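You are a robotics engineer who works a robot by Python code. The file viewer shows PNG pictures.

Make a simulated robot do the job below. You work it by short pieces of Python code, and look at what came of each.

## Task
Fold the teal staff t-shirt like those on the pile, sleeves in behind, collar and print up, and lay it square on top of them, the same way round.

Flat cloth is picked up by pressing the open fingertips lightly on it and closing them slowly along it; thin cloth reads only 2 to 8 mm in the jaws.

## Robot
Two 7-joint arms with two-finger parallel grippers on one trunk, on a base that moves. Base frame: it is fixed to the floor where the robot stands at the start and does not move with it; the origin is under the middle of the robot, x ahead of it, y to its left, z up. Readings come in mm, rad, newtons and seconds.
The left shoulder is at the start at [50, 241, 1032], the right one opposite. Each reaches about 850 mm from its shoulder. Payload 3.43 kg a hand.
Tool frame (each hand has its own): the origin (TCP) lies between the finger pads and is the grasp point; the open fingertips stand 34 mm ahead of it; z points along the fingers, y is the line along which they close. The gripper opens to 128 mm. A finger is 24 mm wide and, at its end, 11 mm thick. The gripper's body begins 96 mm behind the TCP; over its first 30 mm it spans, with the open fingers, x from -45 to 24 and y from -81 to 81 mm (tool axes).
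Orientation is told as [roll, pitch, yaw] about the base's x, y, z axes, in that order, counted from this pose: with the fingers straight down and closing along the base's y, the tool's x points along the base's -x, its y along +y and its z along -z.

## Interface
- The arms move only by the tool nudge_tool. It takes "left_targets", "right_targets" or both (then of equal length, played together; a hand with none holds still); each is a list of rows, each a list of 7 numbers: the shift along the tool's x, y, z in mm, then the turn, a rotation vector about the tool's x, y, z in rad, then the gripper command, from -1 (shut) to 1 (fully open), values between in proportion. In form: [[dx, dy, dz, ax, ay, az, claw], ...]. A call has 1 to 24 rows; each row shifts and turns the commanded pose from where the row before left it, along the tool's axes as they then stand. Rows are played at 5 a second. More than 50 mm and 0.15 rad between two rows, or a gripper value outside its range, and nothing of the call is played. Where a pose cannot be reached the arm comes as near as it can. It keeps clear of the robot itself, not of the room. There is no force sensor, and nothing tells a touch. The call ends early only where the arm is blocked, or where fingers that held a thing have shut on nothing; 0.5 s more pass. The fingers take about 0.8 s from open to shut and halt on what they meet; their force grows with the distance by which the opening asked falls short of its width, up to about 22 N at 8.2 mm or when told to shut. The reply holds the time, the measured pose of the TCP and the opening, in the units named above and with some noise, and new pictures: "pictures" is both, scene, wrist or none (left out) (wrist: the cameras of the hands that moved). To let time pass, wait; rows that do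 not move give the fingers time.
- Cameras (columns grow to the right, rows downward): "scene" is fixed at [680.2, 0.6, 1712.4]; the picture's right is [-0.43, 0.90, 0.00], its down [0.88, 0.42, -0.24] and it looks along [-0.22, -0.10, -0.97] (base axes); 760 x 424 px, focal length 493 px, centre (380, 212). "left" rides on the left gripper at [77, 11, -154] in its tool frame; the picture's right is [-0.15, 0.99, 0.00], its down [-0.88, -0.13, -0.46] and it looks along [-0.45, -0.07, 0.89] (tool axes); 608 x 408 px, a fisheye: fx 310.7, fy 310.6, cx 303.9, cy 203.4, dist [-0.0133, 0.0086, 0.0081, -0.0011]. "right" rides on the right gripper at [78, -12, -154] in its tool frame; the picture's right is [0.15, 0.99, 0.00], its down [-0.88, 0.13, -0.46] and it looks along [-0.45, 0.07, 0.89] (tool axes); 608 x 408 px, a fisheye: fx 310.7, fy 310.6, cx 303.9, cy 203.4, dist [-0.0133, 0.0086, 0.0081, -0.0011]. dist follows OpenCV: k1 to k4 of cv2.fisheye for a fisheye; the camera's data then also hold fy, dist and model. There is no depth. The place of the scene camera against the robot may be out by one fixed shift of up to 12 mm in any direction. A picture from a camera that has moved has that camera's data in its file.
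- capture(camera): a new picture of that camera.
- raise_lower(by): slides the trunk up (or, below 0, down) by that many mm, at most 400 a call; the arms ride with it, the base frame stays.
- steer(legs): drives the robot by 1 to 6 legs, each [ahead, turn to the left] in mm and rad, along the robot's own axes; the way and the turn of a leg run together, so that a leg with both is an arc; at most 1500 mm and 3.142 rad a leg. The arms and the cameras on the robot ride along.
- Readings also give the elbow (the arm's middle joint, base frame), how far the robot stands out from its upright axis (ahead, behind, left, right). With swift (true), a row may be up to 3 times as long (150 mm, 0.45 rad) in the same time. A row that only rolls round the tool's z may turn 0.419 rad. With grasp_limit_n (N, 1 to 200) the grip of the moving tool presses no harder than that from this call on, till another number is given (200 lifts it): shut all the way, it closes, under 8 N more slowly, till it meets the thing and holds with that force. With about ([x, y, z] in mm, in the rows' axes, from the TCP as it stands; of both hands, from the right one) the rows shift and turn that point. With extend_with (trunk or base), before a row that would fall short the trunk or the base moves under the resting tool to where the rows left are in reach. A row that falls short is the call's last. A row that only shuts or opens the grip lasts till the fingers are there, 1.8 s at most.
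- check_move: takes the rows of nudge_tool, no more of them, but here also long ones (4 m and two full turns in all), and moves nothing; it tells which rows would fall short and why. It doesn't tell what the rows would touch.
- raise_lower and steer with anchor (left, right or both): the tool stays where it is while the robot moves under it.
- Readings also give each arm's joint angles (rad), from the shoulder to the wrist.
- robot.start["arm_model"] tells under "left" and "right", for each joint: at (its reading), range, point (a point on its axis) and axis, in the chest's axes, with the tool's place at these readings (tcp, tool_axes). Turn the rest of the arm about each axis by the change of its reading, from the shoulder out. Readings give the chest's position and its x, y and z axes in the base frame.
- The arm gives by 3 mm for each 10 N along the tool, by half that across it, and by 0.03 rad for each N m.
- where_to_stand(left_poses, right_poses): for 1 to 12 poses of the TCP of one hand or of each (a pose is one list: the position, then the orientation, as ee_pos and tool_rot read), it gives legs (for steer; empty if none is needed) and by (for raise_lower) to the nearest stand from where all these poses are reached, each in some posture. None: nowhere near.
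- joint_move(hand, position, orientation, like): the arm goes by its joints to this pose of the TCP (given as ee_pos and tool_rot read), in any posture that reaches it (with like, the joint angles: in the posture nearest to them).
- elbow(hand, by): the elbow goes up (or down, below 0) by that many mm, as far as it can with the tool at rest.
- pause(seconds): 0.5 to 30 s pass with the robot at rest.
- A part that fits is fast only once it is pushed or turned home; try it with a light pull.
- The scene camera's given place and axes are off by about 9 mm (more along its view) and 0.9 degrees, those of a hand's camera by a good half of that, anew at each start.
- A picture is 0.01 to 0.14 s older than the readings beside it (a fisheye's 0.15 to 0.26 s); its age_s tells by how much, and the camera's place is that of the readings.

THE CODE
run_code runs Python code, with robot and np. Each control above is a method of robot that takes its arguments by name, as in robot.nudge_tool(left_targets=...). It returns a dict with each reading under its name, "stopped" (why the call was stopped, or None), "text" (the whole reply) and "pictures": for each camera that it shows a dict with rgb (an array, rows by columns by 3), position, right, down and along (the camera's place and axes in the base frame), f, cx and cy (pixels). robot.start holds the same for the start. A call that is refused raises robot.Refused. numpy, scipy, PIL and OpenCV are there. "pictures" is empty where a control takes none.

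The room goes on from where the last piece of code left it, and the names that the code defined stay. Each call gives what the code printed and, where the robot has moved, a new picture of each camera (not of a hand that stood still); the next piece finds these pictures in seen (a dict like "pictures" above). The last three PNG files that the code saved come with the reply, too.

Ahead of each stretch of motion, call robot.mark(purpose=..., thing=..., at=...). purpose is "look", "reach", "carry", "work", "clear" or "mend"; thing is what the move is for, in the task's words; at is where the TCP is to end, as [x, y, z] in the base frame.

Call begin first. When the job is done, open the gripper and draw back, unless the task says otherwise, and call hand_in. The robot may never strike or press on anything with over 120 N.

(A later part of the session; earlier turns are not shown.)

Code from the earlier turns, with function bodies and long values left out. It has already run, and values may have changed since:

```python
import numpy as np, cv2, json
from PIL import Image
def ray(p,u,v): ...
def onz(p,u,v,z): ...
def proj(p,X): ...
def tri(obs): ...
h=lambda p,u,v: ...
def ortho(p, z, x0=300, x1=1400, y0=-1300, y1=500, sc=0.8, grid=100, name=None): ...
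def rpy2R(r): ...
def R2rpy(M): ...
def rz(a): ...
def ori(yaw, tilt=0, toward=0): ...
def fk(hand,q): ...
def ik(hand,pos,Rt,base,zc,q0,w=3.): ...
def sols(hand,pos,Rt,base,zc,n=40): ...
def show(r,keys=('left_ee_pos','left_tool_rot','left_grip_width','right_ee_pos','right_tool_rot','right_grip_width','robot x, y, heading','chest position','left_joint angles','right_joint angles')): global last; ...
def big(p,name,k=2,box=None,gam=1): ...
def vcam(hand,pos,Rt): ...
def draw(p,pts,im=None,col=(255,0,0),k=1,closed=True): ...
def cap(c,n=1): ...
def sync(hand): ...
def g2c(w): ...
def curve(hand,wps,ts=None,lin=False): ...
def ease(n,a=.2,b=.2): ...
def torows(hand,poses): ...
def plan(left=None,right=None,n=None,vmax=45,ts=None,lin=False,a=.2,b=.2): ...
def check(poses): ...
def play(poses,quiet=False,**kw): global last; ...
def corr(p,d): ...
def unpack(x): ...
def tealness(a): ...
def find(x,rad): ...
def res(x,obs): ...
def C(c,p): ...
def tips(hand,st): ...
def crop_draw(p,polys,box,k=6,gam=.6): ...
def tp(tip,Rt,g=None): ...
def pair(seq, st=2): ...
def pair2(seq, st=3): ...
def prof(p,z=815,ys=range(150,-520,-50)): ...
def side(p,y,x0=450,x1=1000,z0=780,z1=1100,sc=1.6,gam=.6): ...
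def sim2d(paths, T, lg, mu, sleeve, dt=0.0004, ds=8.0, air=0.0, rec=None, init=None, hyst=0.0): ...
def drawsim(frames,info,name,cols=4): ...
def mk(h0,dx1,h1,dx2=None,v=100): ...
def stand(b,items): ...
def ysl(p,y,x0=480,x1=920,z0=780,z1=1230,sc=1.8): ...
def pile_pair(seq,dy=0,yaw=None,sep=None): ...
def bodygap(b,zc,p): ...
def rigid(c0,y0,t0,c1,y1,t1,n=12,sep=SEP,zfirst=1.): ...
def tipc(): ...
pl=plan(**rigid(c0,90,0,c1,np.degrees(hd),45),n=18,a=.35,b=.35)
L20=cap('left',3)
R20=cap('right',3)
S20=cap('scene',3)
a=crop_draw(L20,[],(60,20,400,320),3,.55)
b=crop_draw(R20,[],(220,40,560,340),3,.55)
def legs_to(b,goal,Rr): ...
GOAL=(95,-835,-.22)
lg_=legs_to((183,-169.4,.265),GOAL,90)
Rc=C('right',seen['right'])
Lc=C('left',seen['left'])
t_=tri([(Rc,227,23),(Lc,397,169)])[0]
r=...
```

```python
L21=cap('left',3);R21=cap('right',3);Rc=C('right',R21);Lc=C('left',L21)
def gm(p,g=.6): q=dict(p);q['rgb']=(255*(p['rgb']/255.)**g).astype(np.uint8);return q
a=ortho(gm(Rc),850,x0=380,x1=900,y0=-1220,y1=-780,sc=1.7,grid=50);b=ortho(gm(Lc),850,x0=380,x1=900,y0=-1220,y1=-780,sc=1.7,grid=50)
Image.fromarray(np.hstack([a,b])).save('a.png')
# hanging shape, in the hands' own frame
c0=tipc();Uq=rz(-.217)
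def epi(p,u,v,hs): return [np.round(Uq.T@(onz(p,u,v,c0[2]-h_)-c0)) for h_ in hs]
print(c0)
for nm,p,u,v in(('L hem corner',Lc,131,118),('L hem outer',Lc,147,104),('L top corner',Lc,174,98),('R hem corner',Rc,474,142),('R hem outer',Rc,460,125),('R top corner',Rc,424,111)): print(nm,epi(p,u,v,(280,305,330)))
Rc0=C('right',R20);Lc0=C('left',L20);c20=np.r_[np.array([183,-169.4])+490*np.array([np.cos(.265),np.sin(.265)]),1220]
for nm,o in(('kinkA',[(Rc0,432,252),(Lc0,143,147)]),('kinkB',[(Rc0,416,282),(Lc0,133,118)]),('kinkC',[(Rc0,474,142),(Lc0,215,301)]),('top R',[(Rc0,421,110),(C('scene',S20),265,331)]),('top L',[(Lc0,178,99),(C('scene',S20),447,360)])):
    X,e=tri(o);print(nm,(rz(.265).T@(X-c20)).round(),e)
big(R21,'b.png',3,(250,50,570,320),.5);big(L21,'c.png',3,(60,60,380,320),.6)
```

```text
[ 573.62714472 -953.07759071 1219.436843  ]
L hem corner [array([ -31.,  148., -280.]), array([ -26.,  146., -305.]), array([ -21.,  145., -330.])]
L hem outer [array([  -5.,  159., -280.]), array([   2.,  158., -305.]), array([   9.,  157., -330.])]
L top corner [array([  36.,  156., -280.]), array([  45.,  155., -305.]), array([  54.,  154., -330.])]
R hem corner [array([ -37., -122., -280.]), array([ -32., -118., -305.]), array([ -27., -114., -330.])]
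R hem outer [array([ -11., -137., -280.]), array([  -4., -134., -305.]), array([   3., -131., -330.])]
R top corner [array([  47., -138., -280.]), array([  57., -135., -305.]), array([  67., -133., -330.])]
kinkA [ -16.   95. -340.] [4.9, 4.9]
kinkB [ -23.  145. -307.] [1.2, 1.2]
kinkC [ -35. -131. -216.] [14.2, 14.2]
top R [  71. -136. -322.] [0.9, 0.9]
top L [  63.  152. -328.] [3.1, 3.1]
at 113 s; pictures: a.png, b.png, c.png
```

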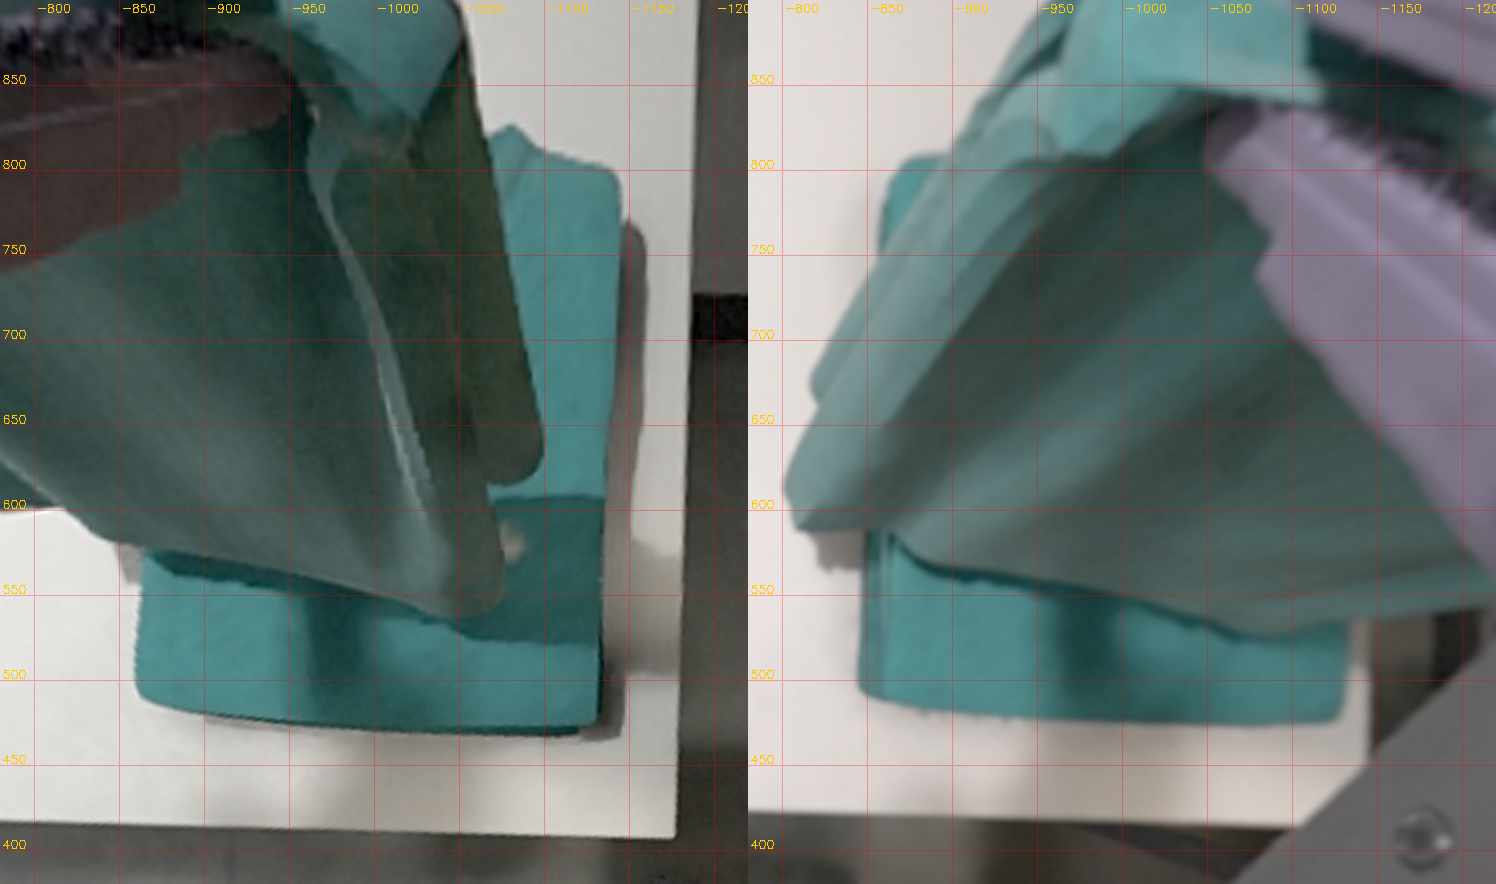

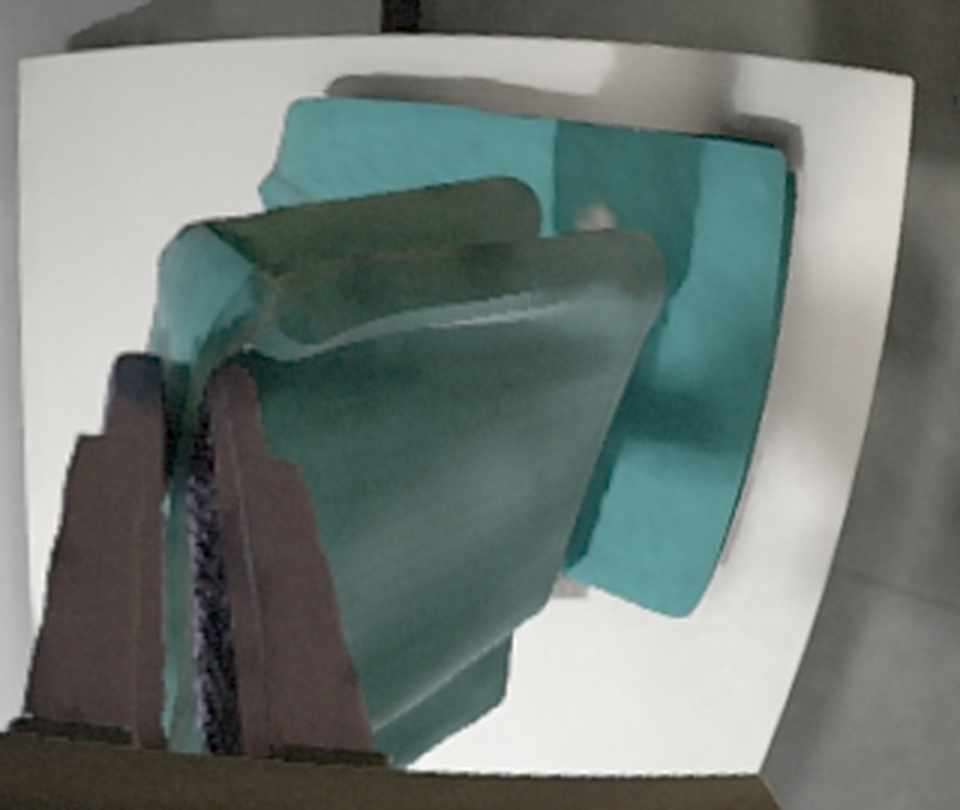

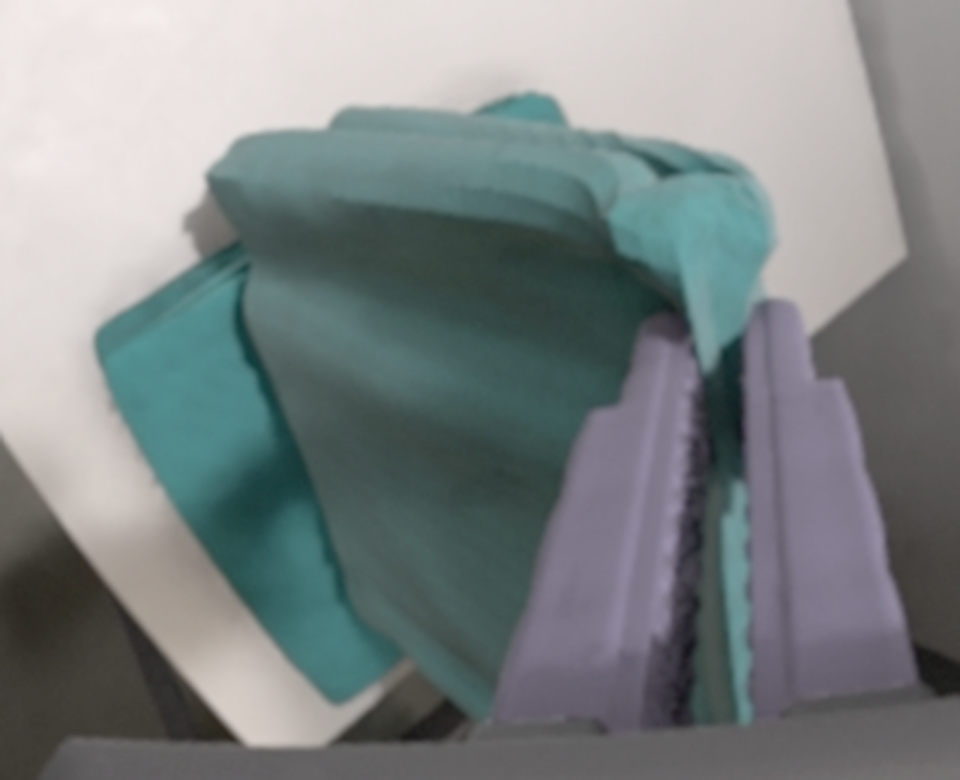

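```python
PY=-2.1; DY=1.
w=pile_pair([(760,365,50),(866,345,55),(866,300,55),(790,284,52)],dy=DY)
pl=plan(**w,vmax=26,a=.2,b=.35);check(pl)
robot.mark(purpose='carry',thing='folded t-shirt onto the pile',at=[475,-900,900])
play(pl)
L22=cap('left',3);R22=cap('right',3)
big(R22,'b.png',3,(250,20,608,320),.5);big(L22,'c.png',3,(0,20,380,320),.6)
```

```text
29 rows; every row is in reach
left [767.2, -912.2, 1156.6] err [ 0.4 -0.1 -0.3] [-0.002 -0.005 -0.004] grip 9.5 q [1.936, 0.274, -1.836, 1.447, 1.026, -1.272, -0.093]
right [759.5, -1109.1, 1156.1] err [-0.1 -0.1 -0.8] [-0.002 -0.005 -0.005] grip 7.6 q [1.843, 0.496, -1.735, 1.429, 1.096, -0.949, -0.595]
t 119.4 chest [95.0, -847.2, 1222.5] stopped None
at 120 s; pictures: scene, right, left, b.png, c.png
```

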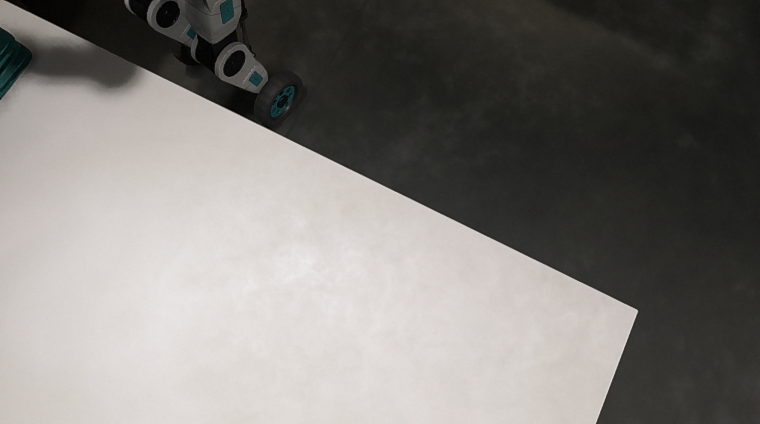

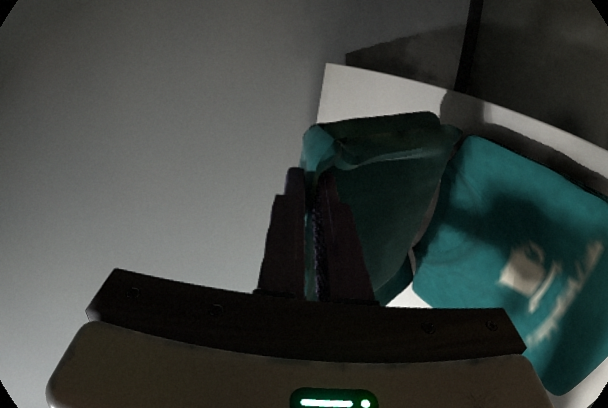

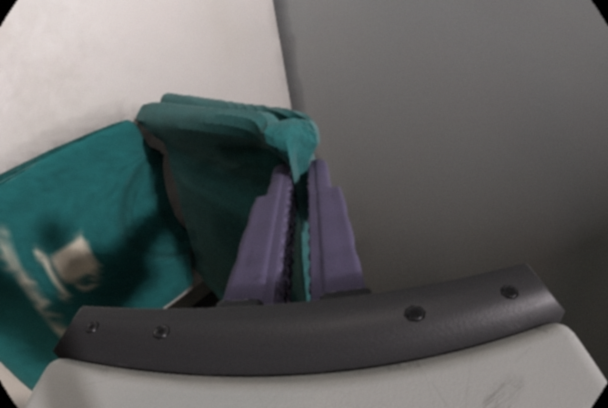

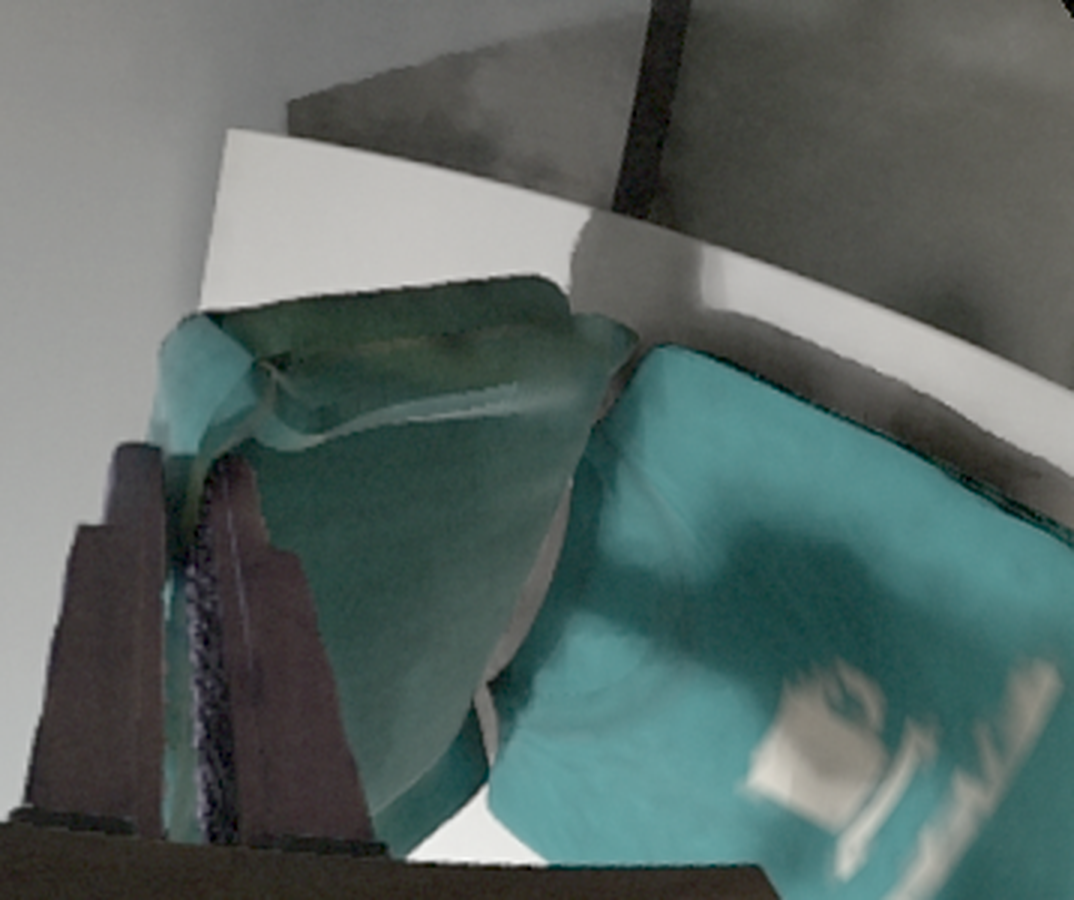

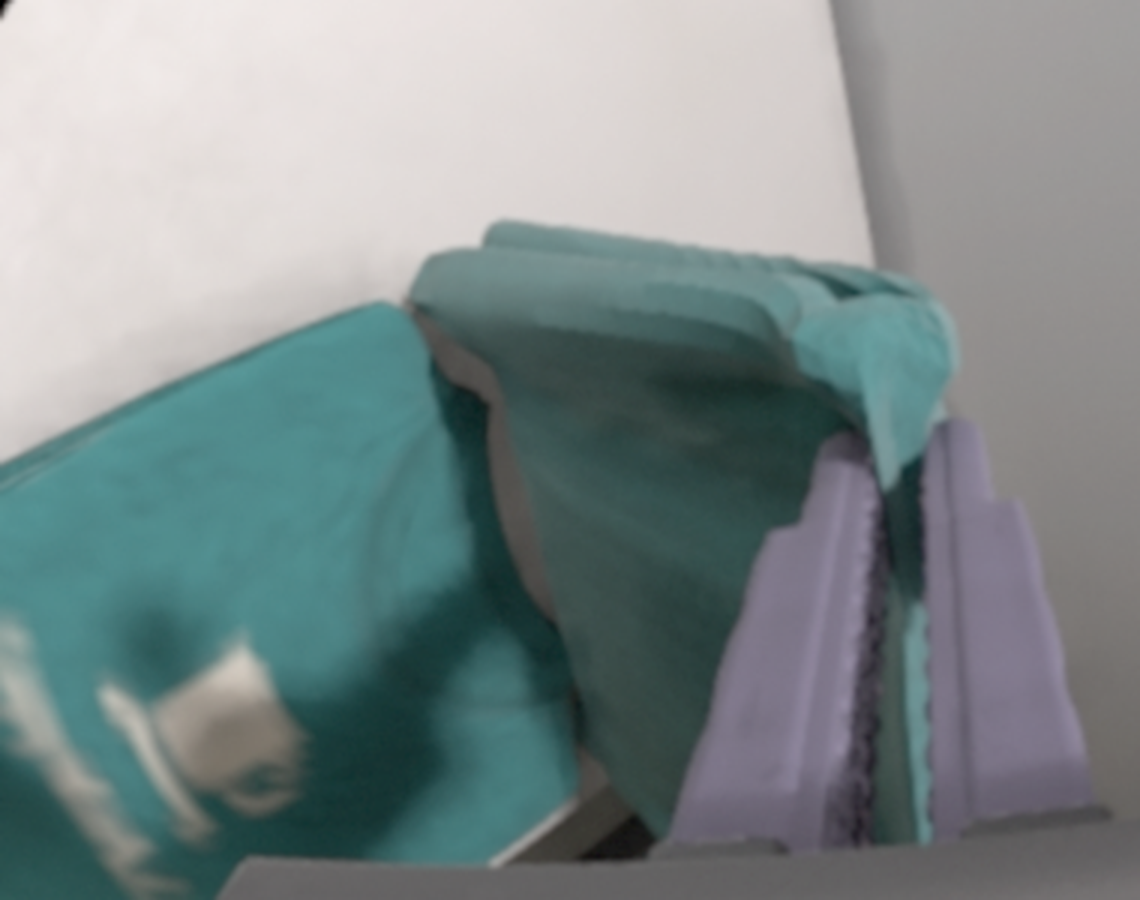

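```python
pl=plan(**pile_pair([(735,250,50),(660,178,46)],dy=DY),vmax=20,a=.25,b=.3);check(pl)
play(pl)
L23=cap('left',3);R23=cap('right',3)
big(R23,'b.png',3,(200,20,608,320),.5);big(L23,'c.png',3,(0,20,400,320),.6)
Image.fromarray(np.vstack([side(C('left',L23),-865,450,950,790,1080,2,.6),side(C('right',R23),-1140,450,950,790,1080,2,.5)])).save('a.png')
```

```text
11 rows; every row is in reach
left [639.2, -907.5, 1053.7] err [ 0.  -0.1  0.1] [-0.004  0.    -0.004] grip 9.1 q [1.868, 0.297, -1.895, 1.888, 0.97, -1.44, 0.302]
right [631.8, -1104.3, 1053.4] err [-0.1 -0.  -0.2] [-0.    -0.002 -0.003] grip 7.6 q [1.763, 0.742, -1.817, 1.974, 0.876, -1.075, -0.271]
t 122.6 chest [95.1, -847.1, 1221.9] stopped None
at 123 s; pictures: scene, right, left, b.png, c.png, a.png
```

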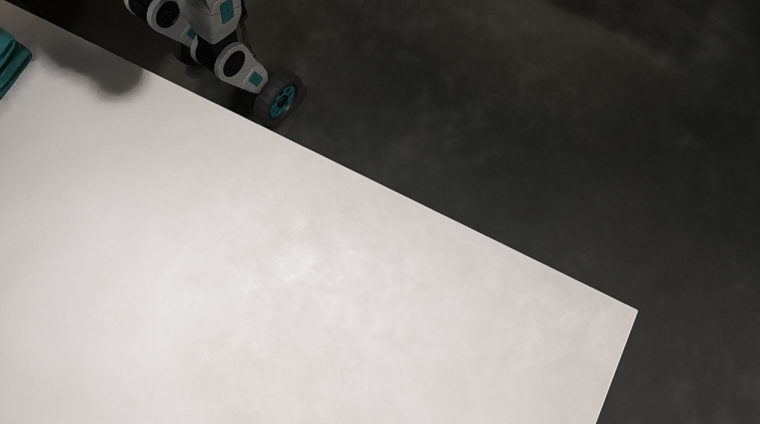

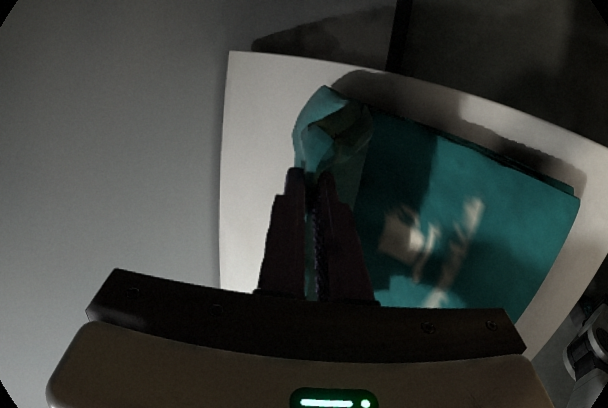

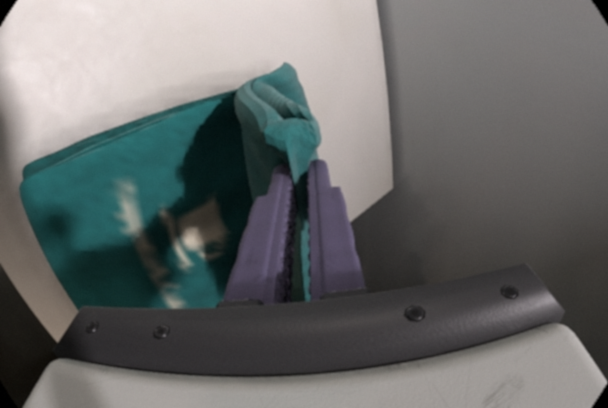

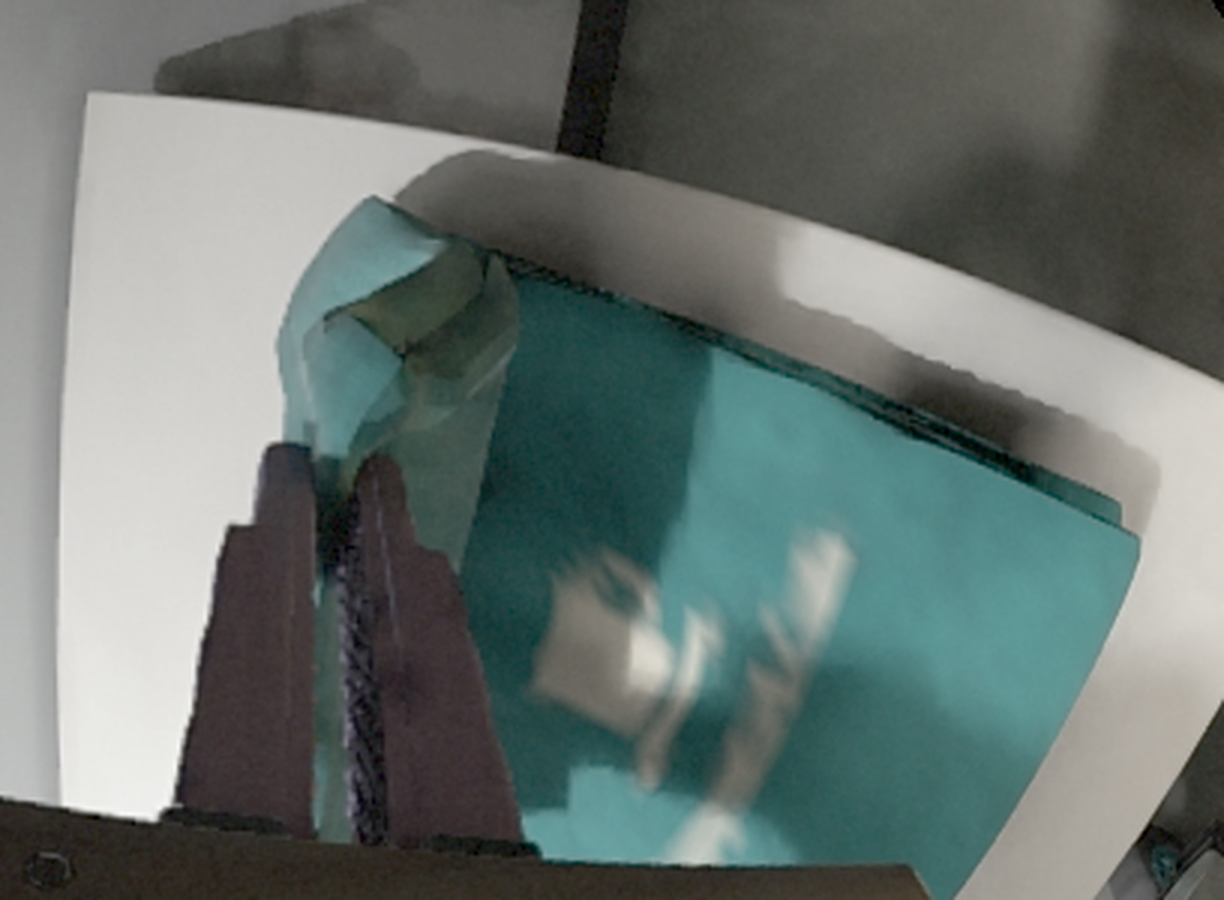

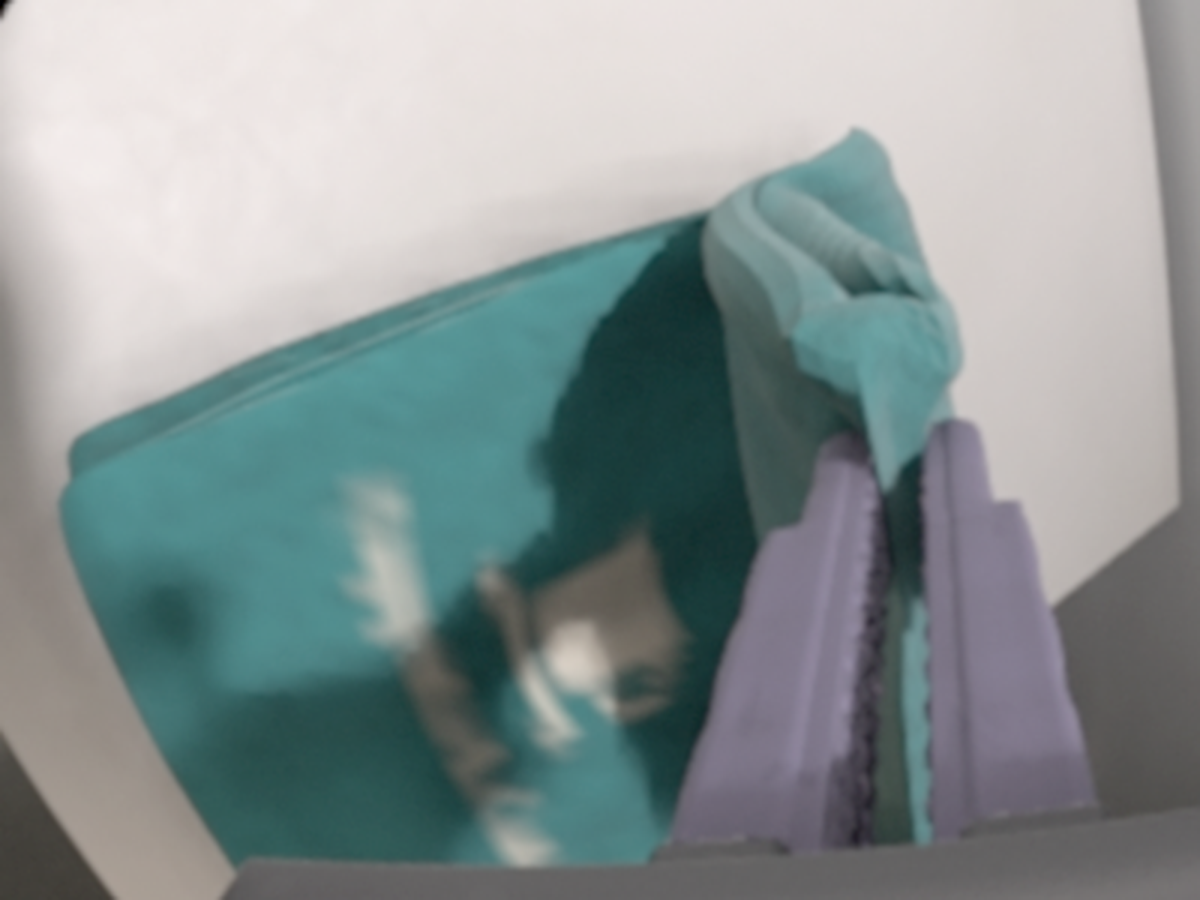

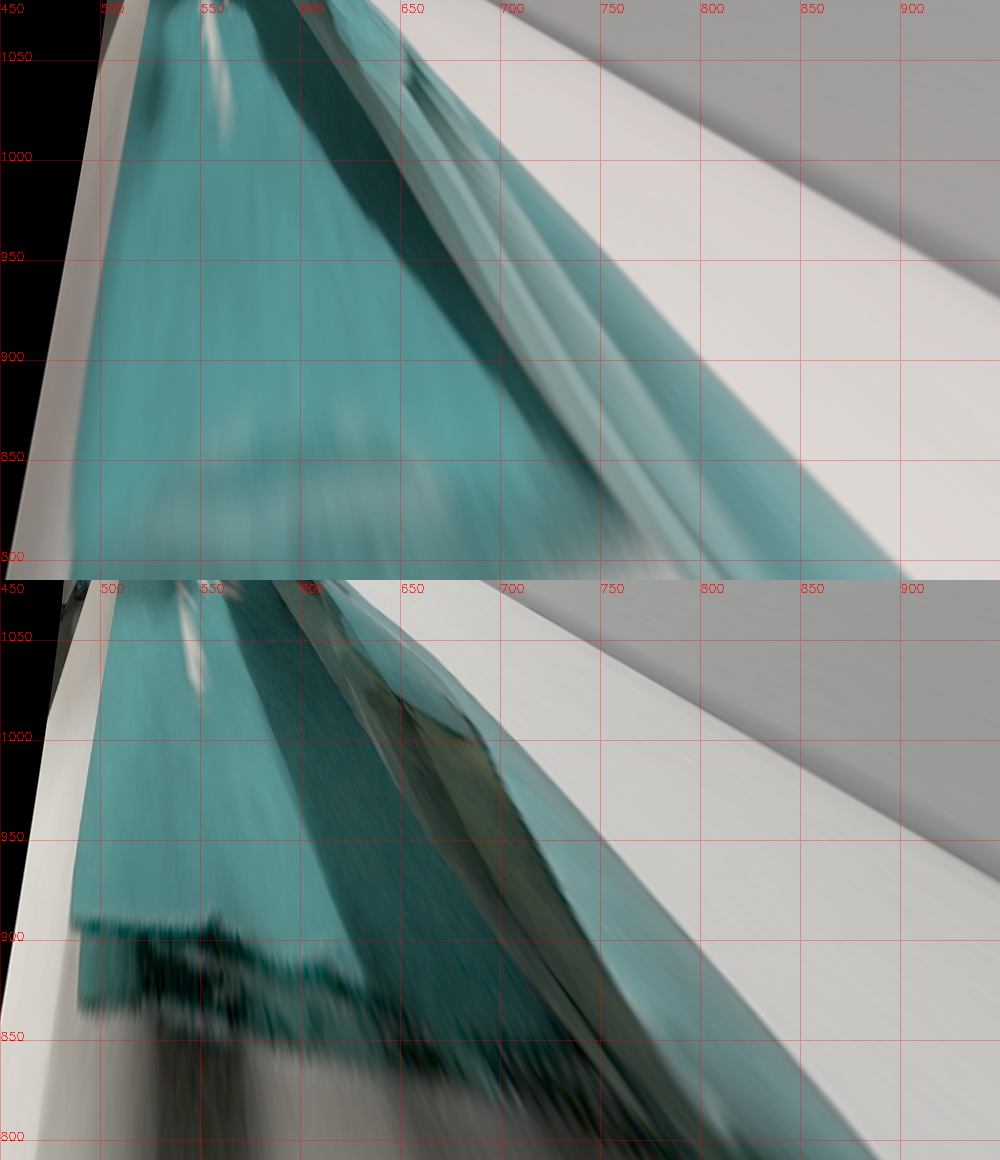

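```python
PILE=np.array([(478,-858,850),(470,-1000,850),(472,-1131,850),(803,-1146,850),(824,-1080,850),(808,-1010,850),(826,-930,850),(810,-868,850)],float)
def topv(p,z,g=.55,x1=920):
    im=ortho(gm(p,g),z,x0=420,x1=x1,y0=-1220,y1=-780,sc=1.7,grid=50)
    cv2.polylines(im,[np.stack([(-780-PILE[:,1])*1.7,(x1-PILE[:,0])*1.7],1).round().astype(np.int32)],True,(255,255,0),1); return im
Image.fromarray(np.hstack([topv(C('left',L23),852),topv(C('right',R23),852)])).save('a.png')
Image.fromarray(np.hstack([topv(C('left',L22),852),topv(C('right',R22),852)])).save('b.png')
```

```text
at 123 s; pictures: a.png, b.png
```

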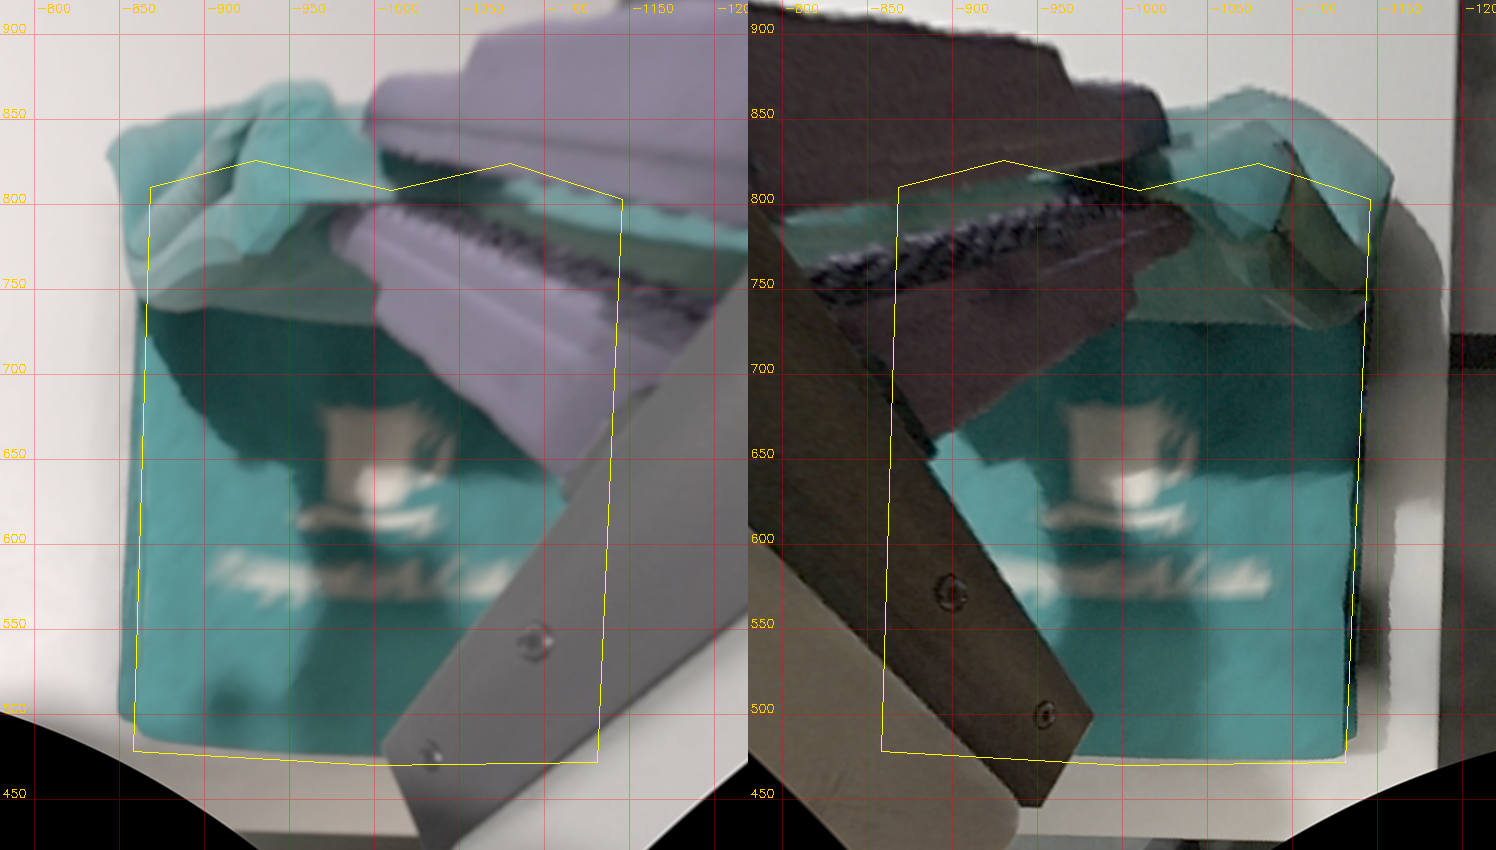

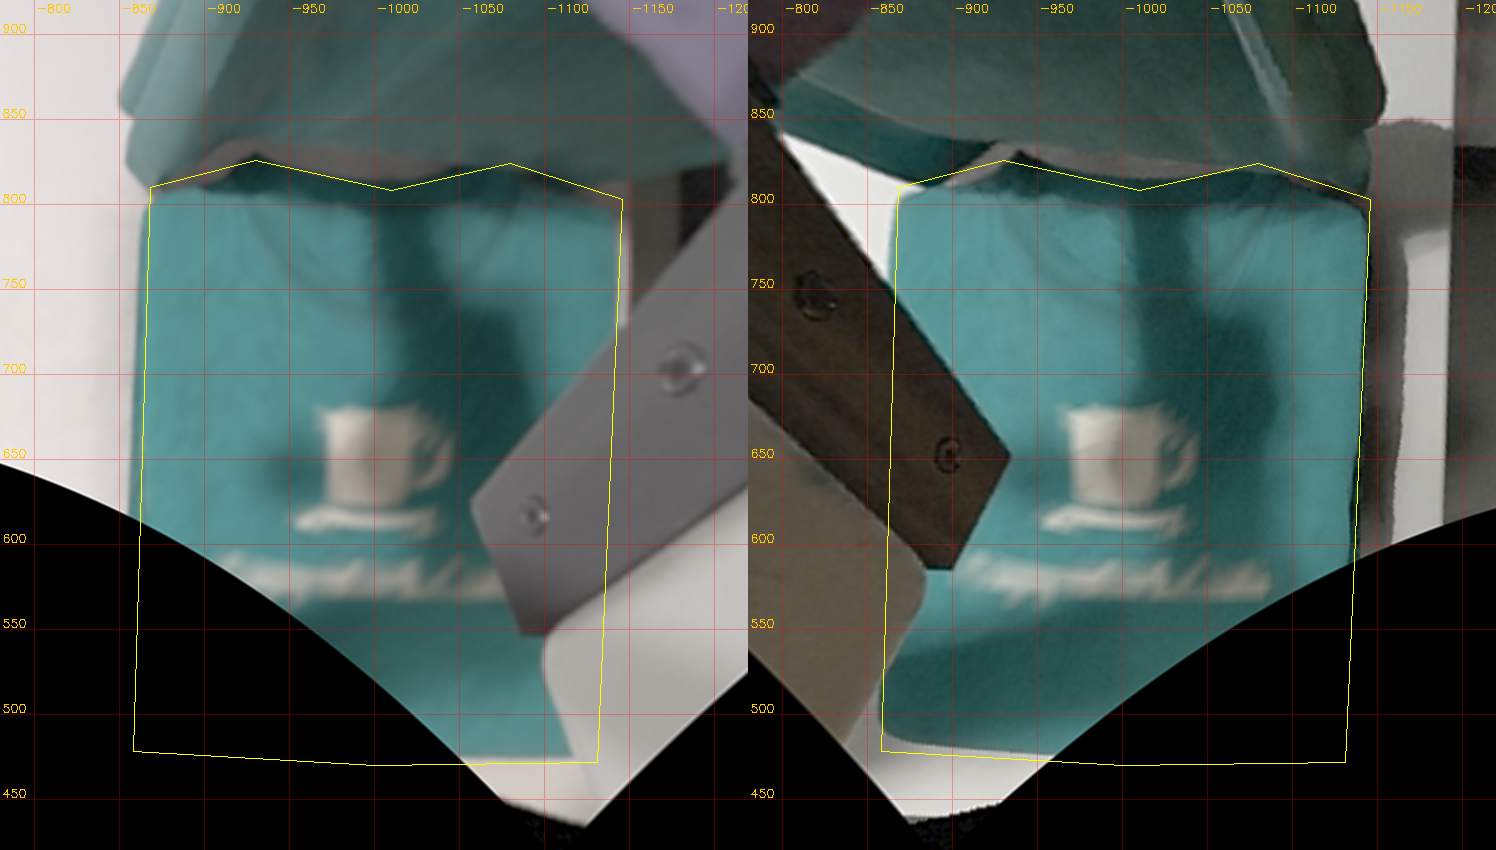

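```python
DY=7
pl=plan(**pile_pair([(570,88,41),(503,26,37)],dy=DY),vmax=20,a=.25,b=.4);check(pl)
play(pl)
L24=cap('left',4);R24=cap('right',4)
big(R24,'b.png',3,(130,20,500,320),.45);big(L24,'c.png',3,(150,20,520,320),.6)
Image.fromarray(np.hstack([topv(C('left',L24),872),topv(C('right',R24),872)])).save('a.png')
```

```text
15 rows; every row is in reach
left [486.9, -896.1, 904.8] err [ 0.7 -0.3 -0.4] [-0.004 -0.002 -0.001] grip 9.1 q [1.588, 0.127, -2.051, 2.122, 0.819, -1.583, 0.756]
right [478.9, -1092.8, 905.0] err [-0.  -0.1 -0.2] [-0.    -0.002 -0.   ] grip 7.6 q [1.487, 0.864, -2.018, 2.335, 0.473, -1.199, 0.045]
t 126.5 chest [95.1, -847.1, 1221.8] stopped None
at 127 s; pictures: scene, right, left, b.png, c.png, a.png
```

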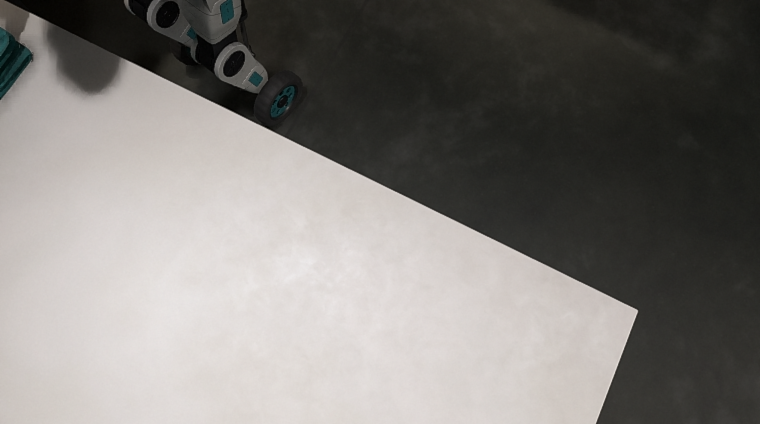

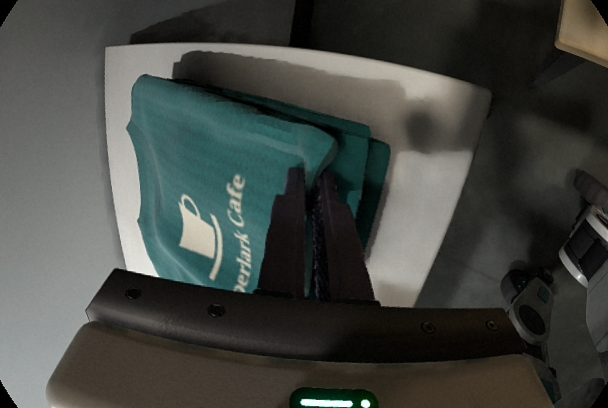

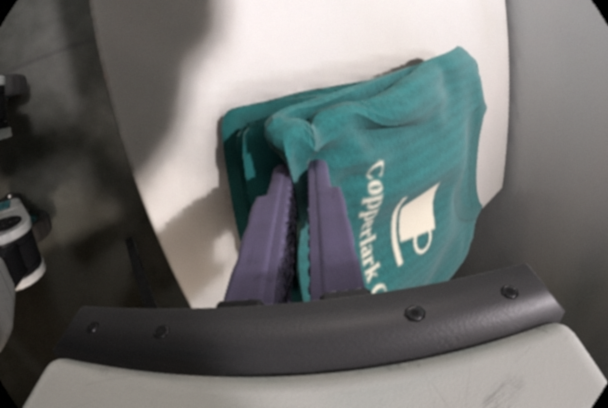

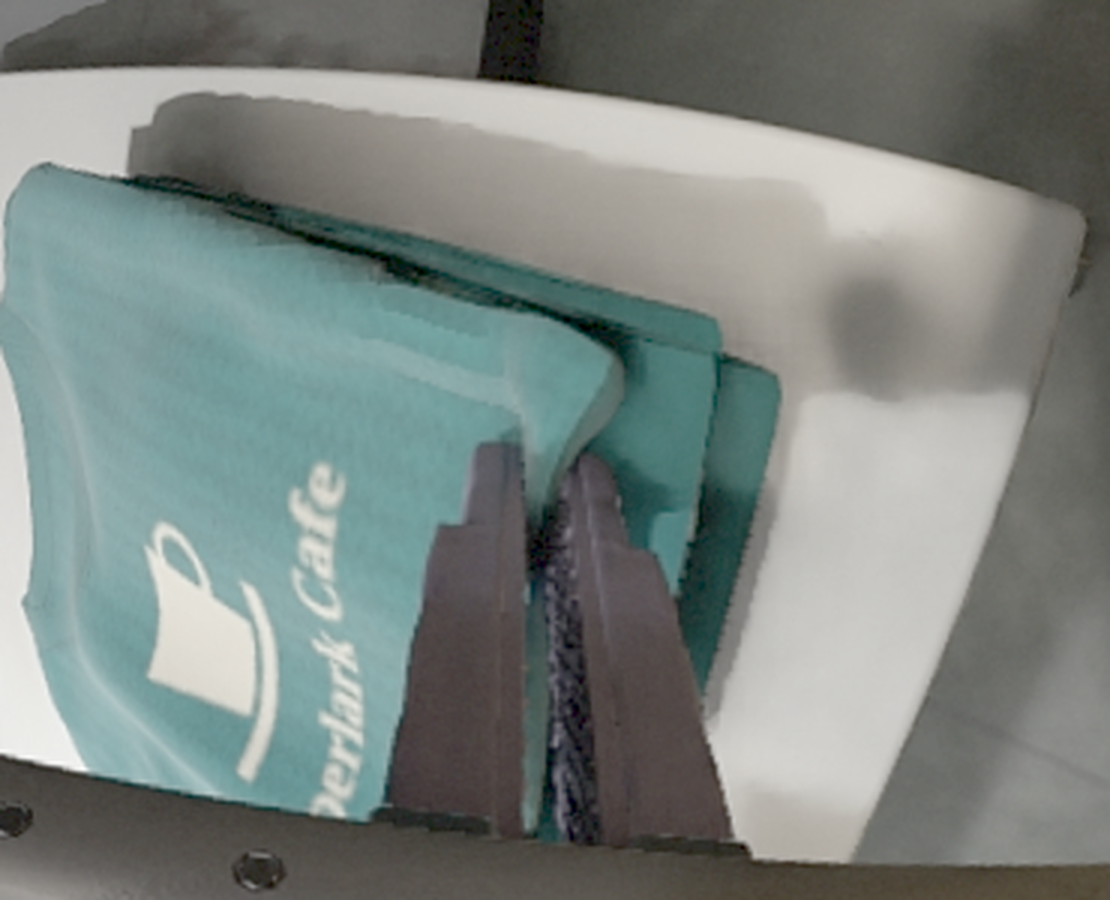

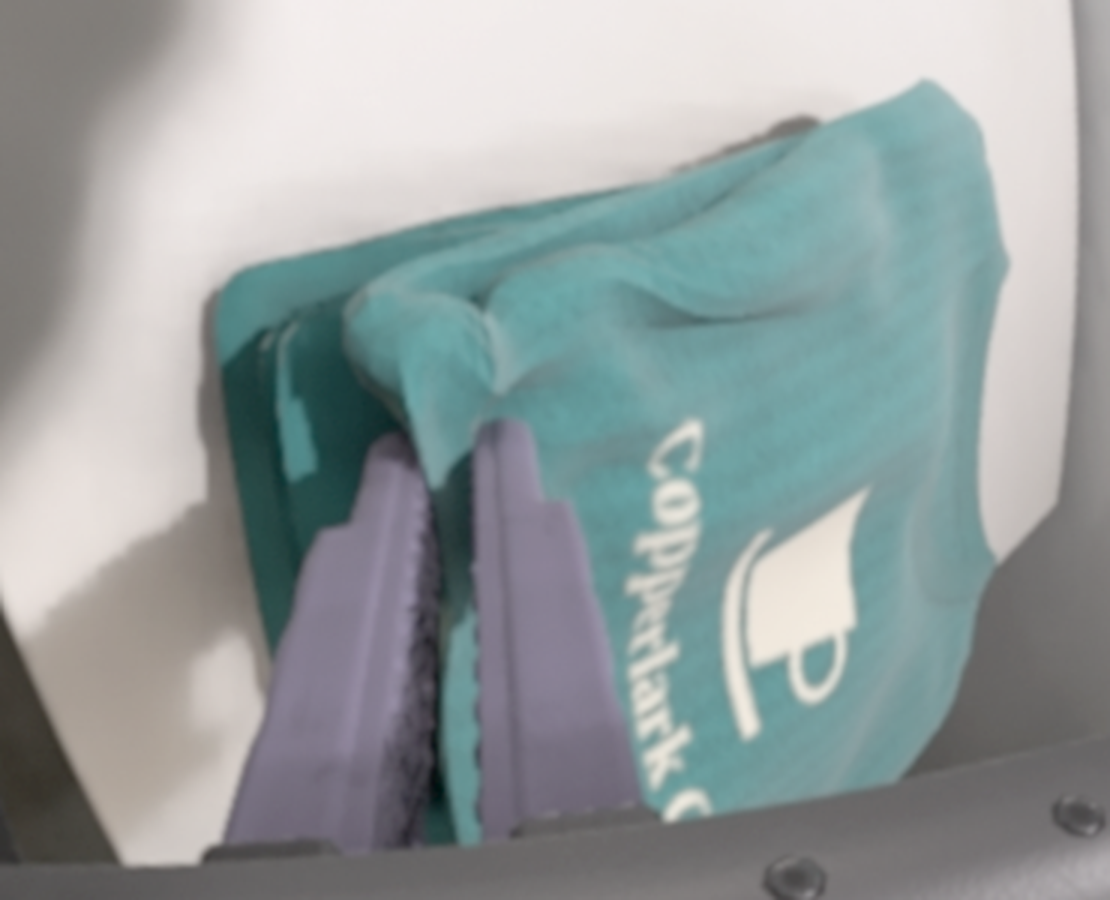

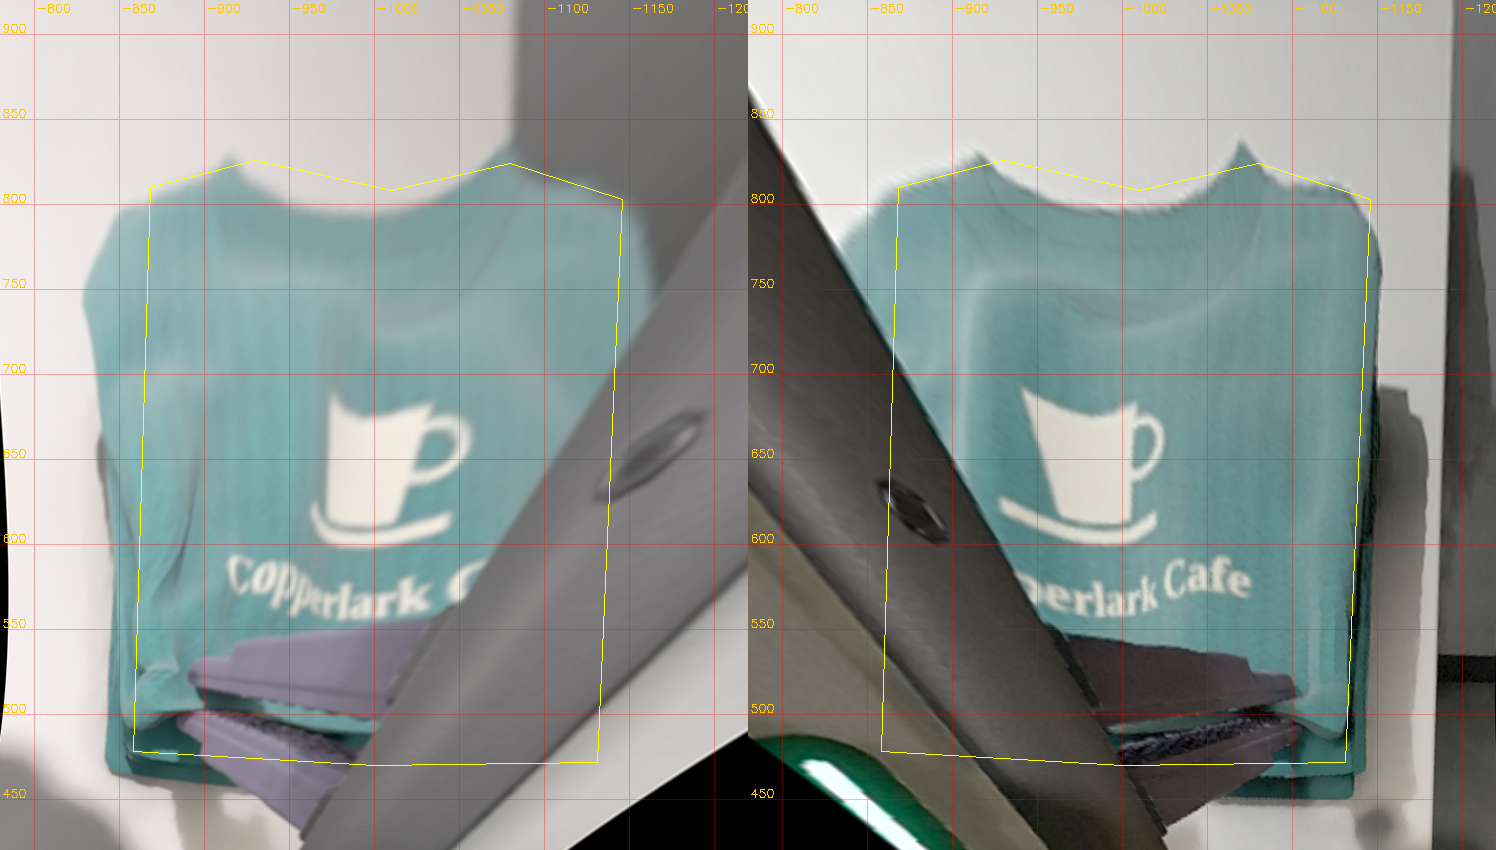

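```python
Lc=C('left',L24);Rc=C('right',R24)
Lp=lambda u,v:(Lc,150+u/3-.33,20+v/3-.33);Rp=lambda u,v:(Rc,130+u/3-.33,20+v/3-.33)
for nm,o in (('peakL',[Lp(1009,265),Rp(22,603)]),('peakR',[Lp(999,562),Rp(-12,322)]),('cupTL',[Lp(869,487),Rp(148,680)]),('cupTR',[Lp(857,627),Rp(144,545)]),('saucerL',[Lp(765,533),Rp(243,779)]),('saucerR',[Lp(750,737),Rp(248,583)])):
    print(nm,tri(o))
for nm,o in (('L sh',Lp(925,80)),('L sh2',Lp(978,122)),('R sh',Rp(45,163)),('crease L',Lp(345,320)),('crease R',Rp(622,375))): print(nm,[onz(*o,z).round() for z in(850,865,880)])
```

```text
peakL (array([ 827.7, -916.7,  871.6]), [0.3, 0.3])
peakR (array([  828. , -1073.5,   875.4]), [0.6, 0.6])
cupTL (array([ 663.7, -960.9,  886.7]), [0.5, 0.5])
cupTR (array([  663.7, -1019.7,   883.6]), [0.0, 0.0])
saucerL (array([ 601.7, -950.5,  887.4]), [0.5, 0.5])
saucerR (array([  600.2, -1030.4,   882.2]), [0.5, 0.5])
L sh [array([ 789., -831.,  850.]), array([ 758., -830.,  865.]), array([ 727., -828.,  880.])]
L sh2 [array([ 845., -852.,  850.]), array([ 810., -849.,  865.]), array([ 774., -847.,  880.])]
R sh [array([  812., -1149.,   850.]), array([  779., -1151.,   865.]), array([  746., -1154.,   880.])]
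crease L [array([ 504., -863.,  850.]), array([ 496., -860.,  865.]), array([ 488., -856.,  880.])]
crease R [array([  498., -1119.,   850.]), array([  490., -1124.,   865.]), array([  482., -1128.,   880.])]
at 127 s; pictures: none, as the robot has not moved
```

```python
pl=plan(**pile_pair([(492,21,37)],dy=2,yaw=-4.8),n=6,a=.3,b=.3);check(pl)
play(pl)
L25=cap('left',4);R25=cap('right',4)
Image.fromarray(np.hstack([topv(C('left',L25),872),topv(C('right',R25),872)])).save('a.png')
```

```text
6 rows; every row is in reach
left [480.4, -899.3, 900.8] err [0.5 0.4 0.6] [-0.003 -0.005  0.004] grip 9.1 q [1.581, 0.119, -2.066, 2.136, 0.787, -1.574, 0.747]
right [463.5, -1095.6, 901.4] err [0.1 0.4 1.2] [-0.    -0.     0.004] grip 7.6 q [1.456, 0.873, -2.023, 2.377, 0.435, -1.26, 0.101]
t 128.0 chest [95.0, -846.7, 1221.8] stopped None
at 128 s; pictures: scene, right, left, a.png
```

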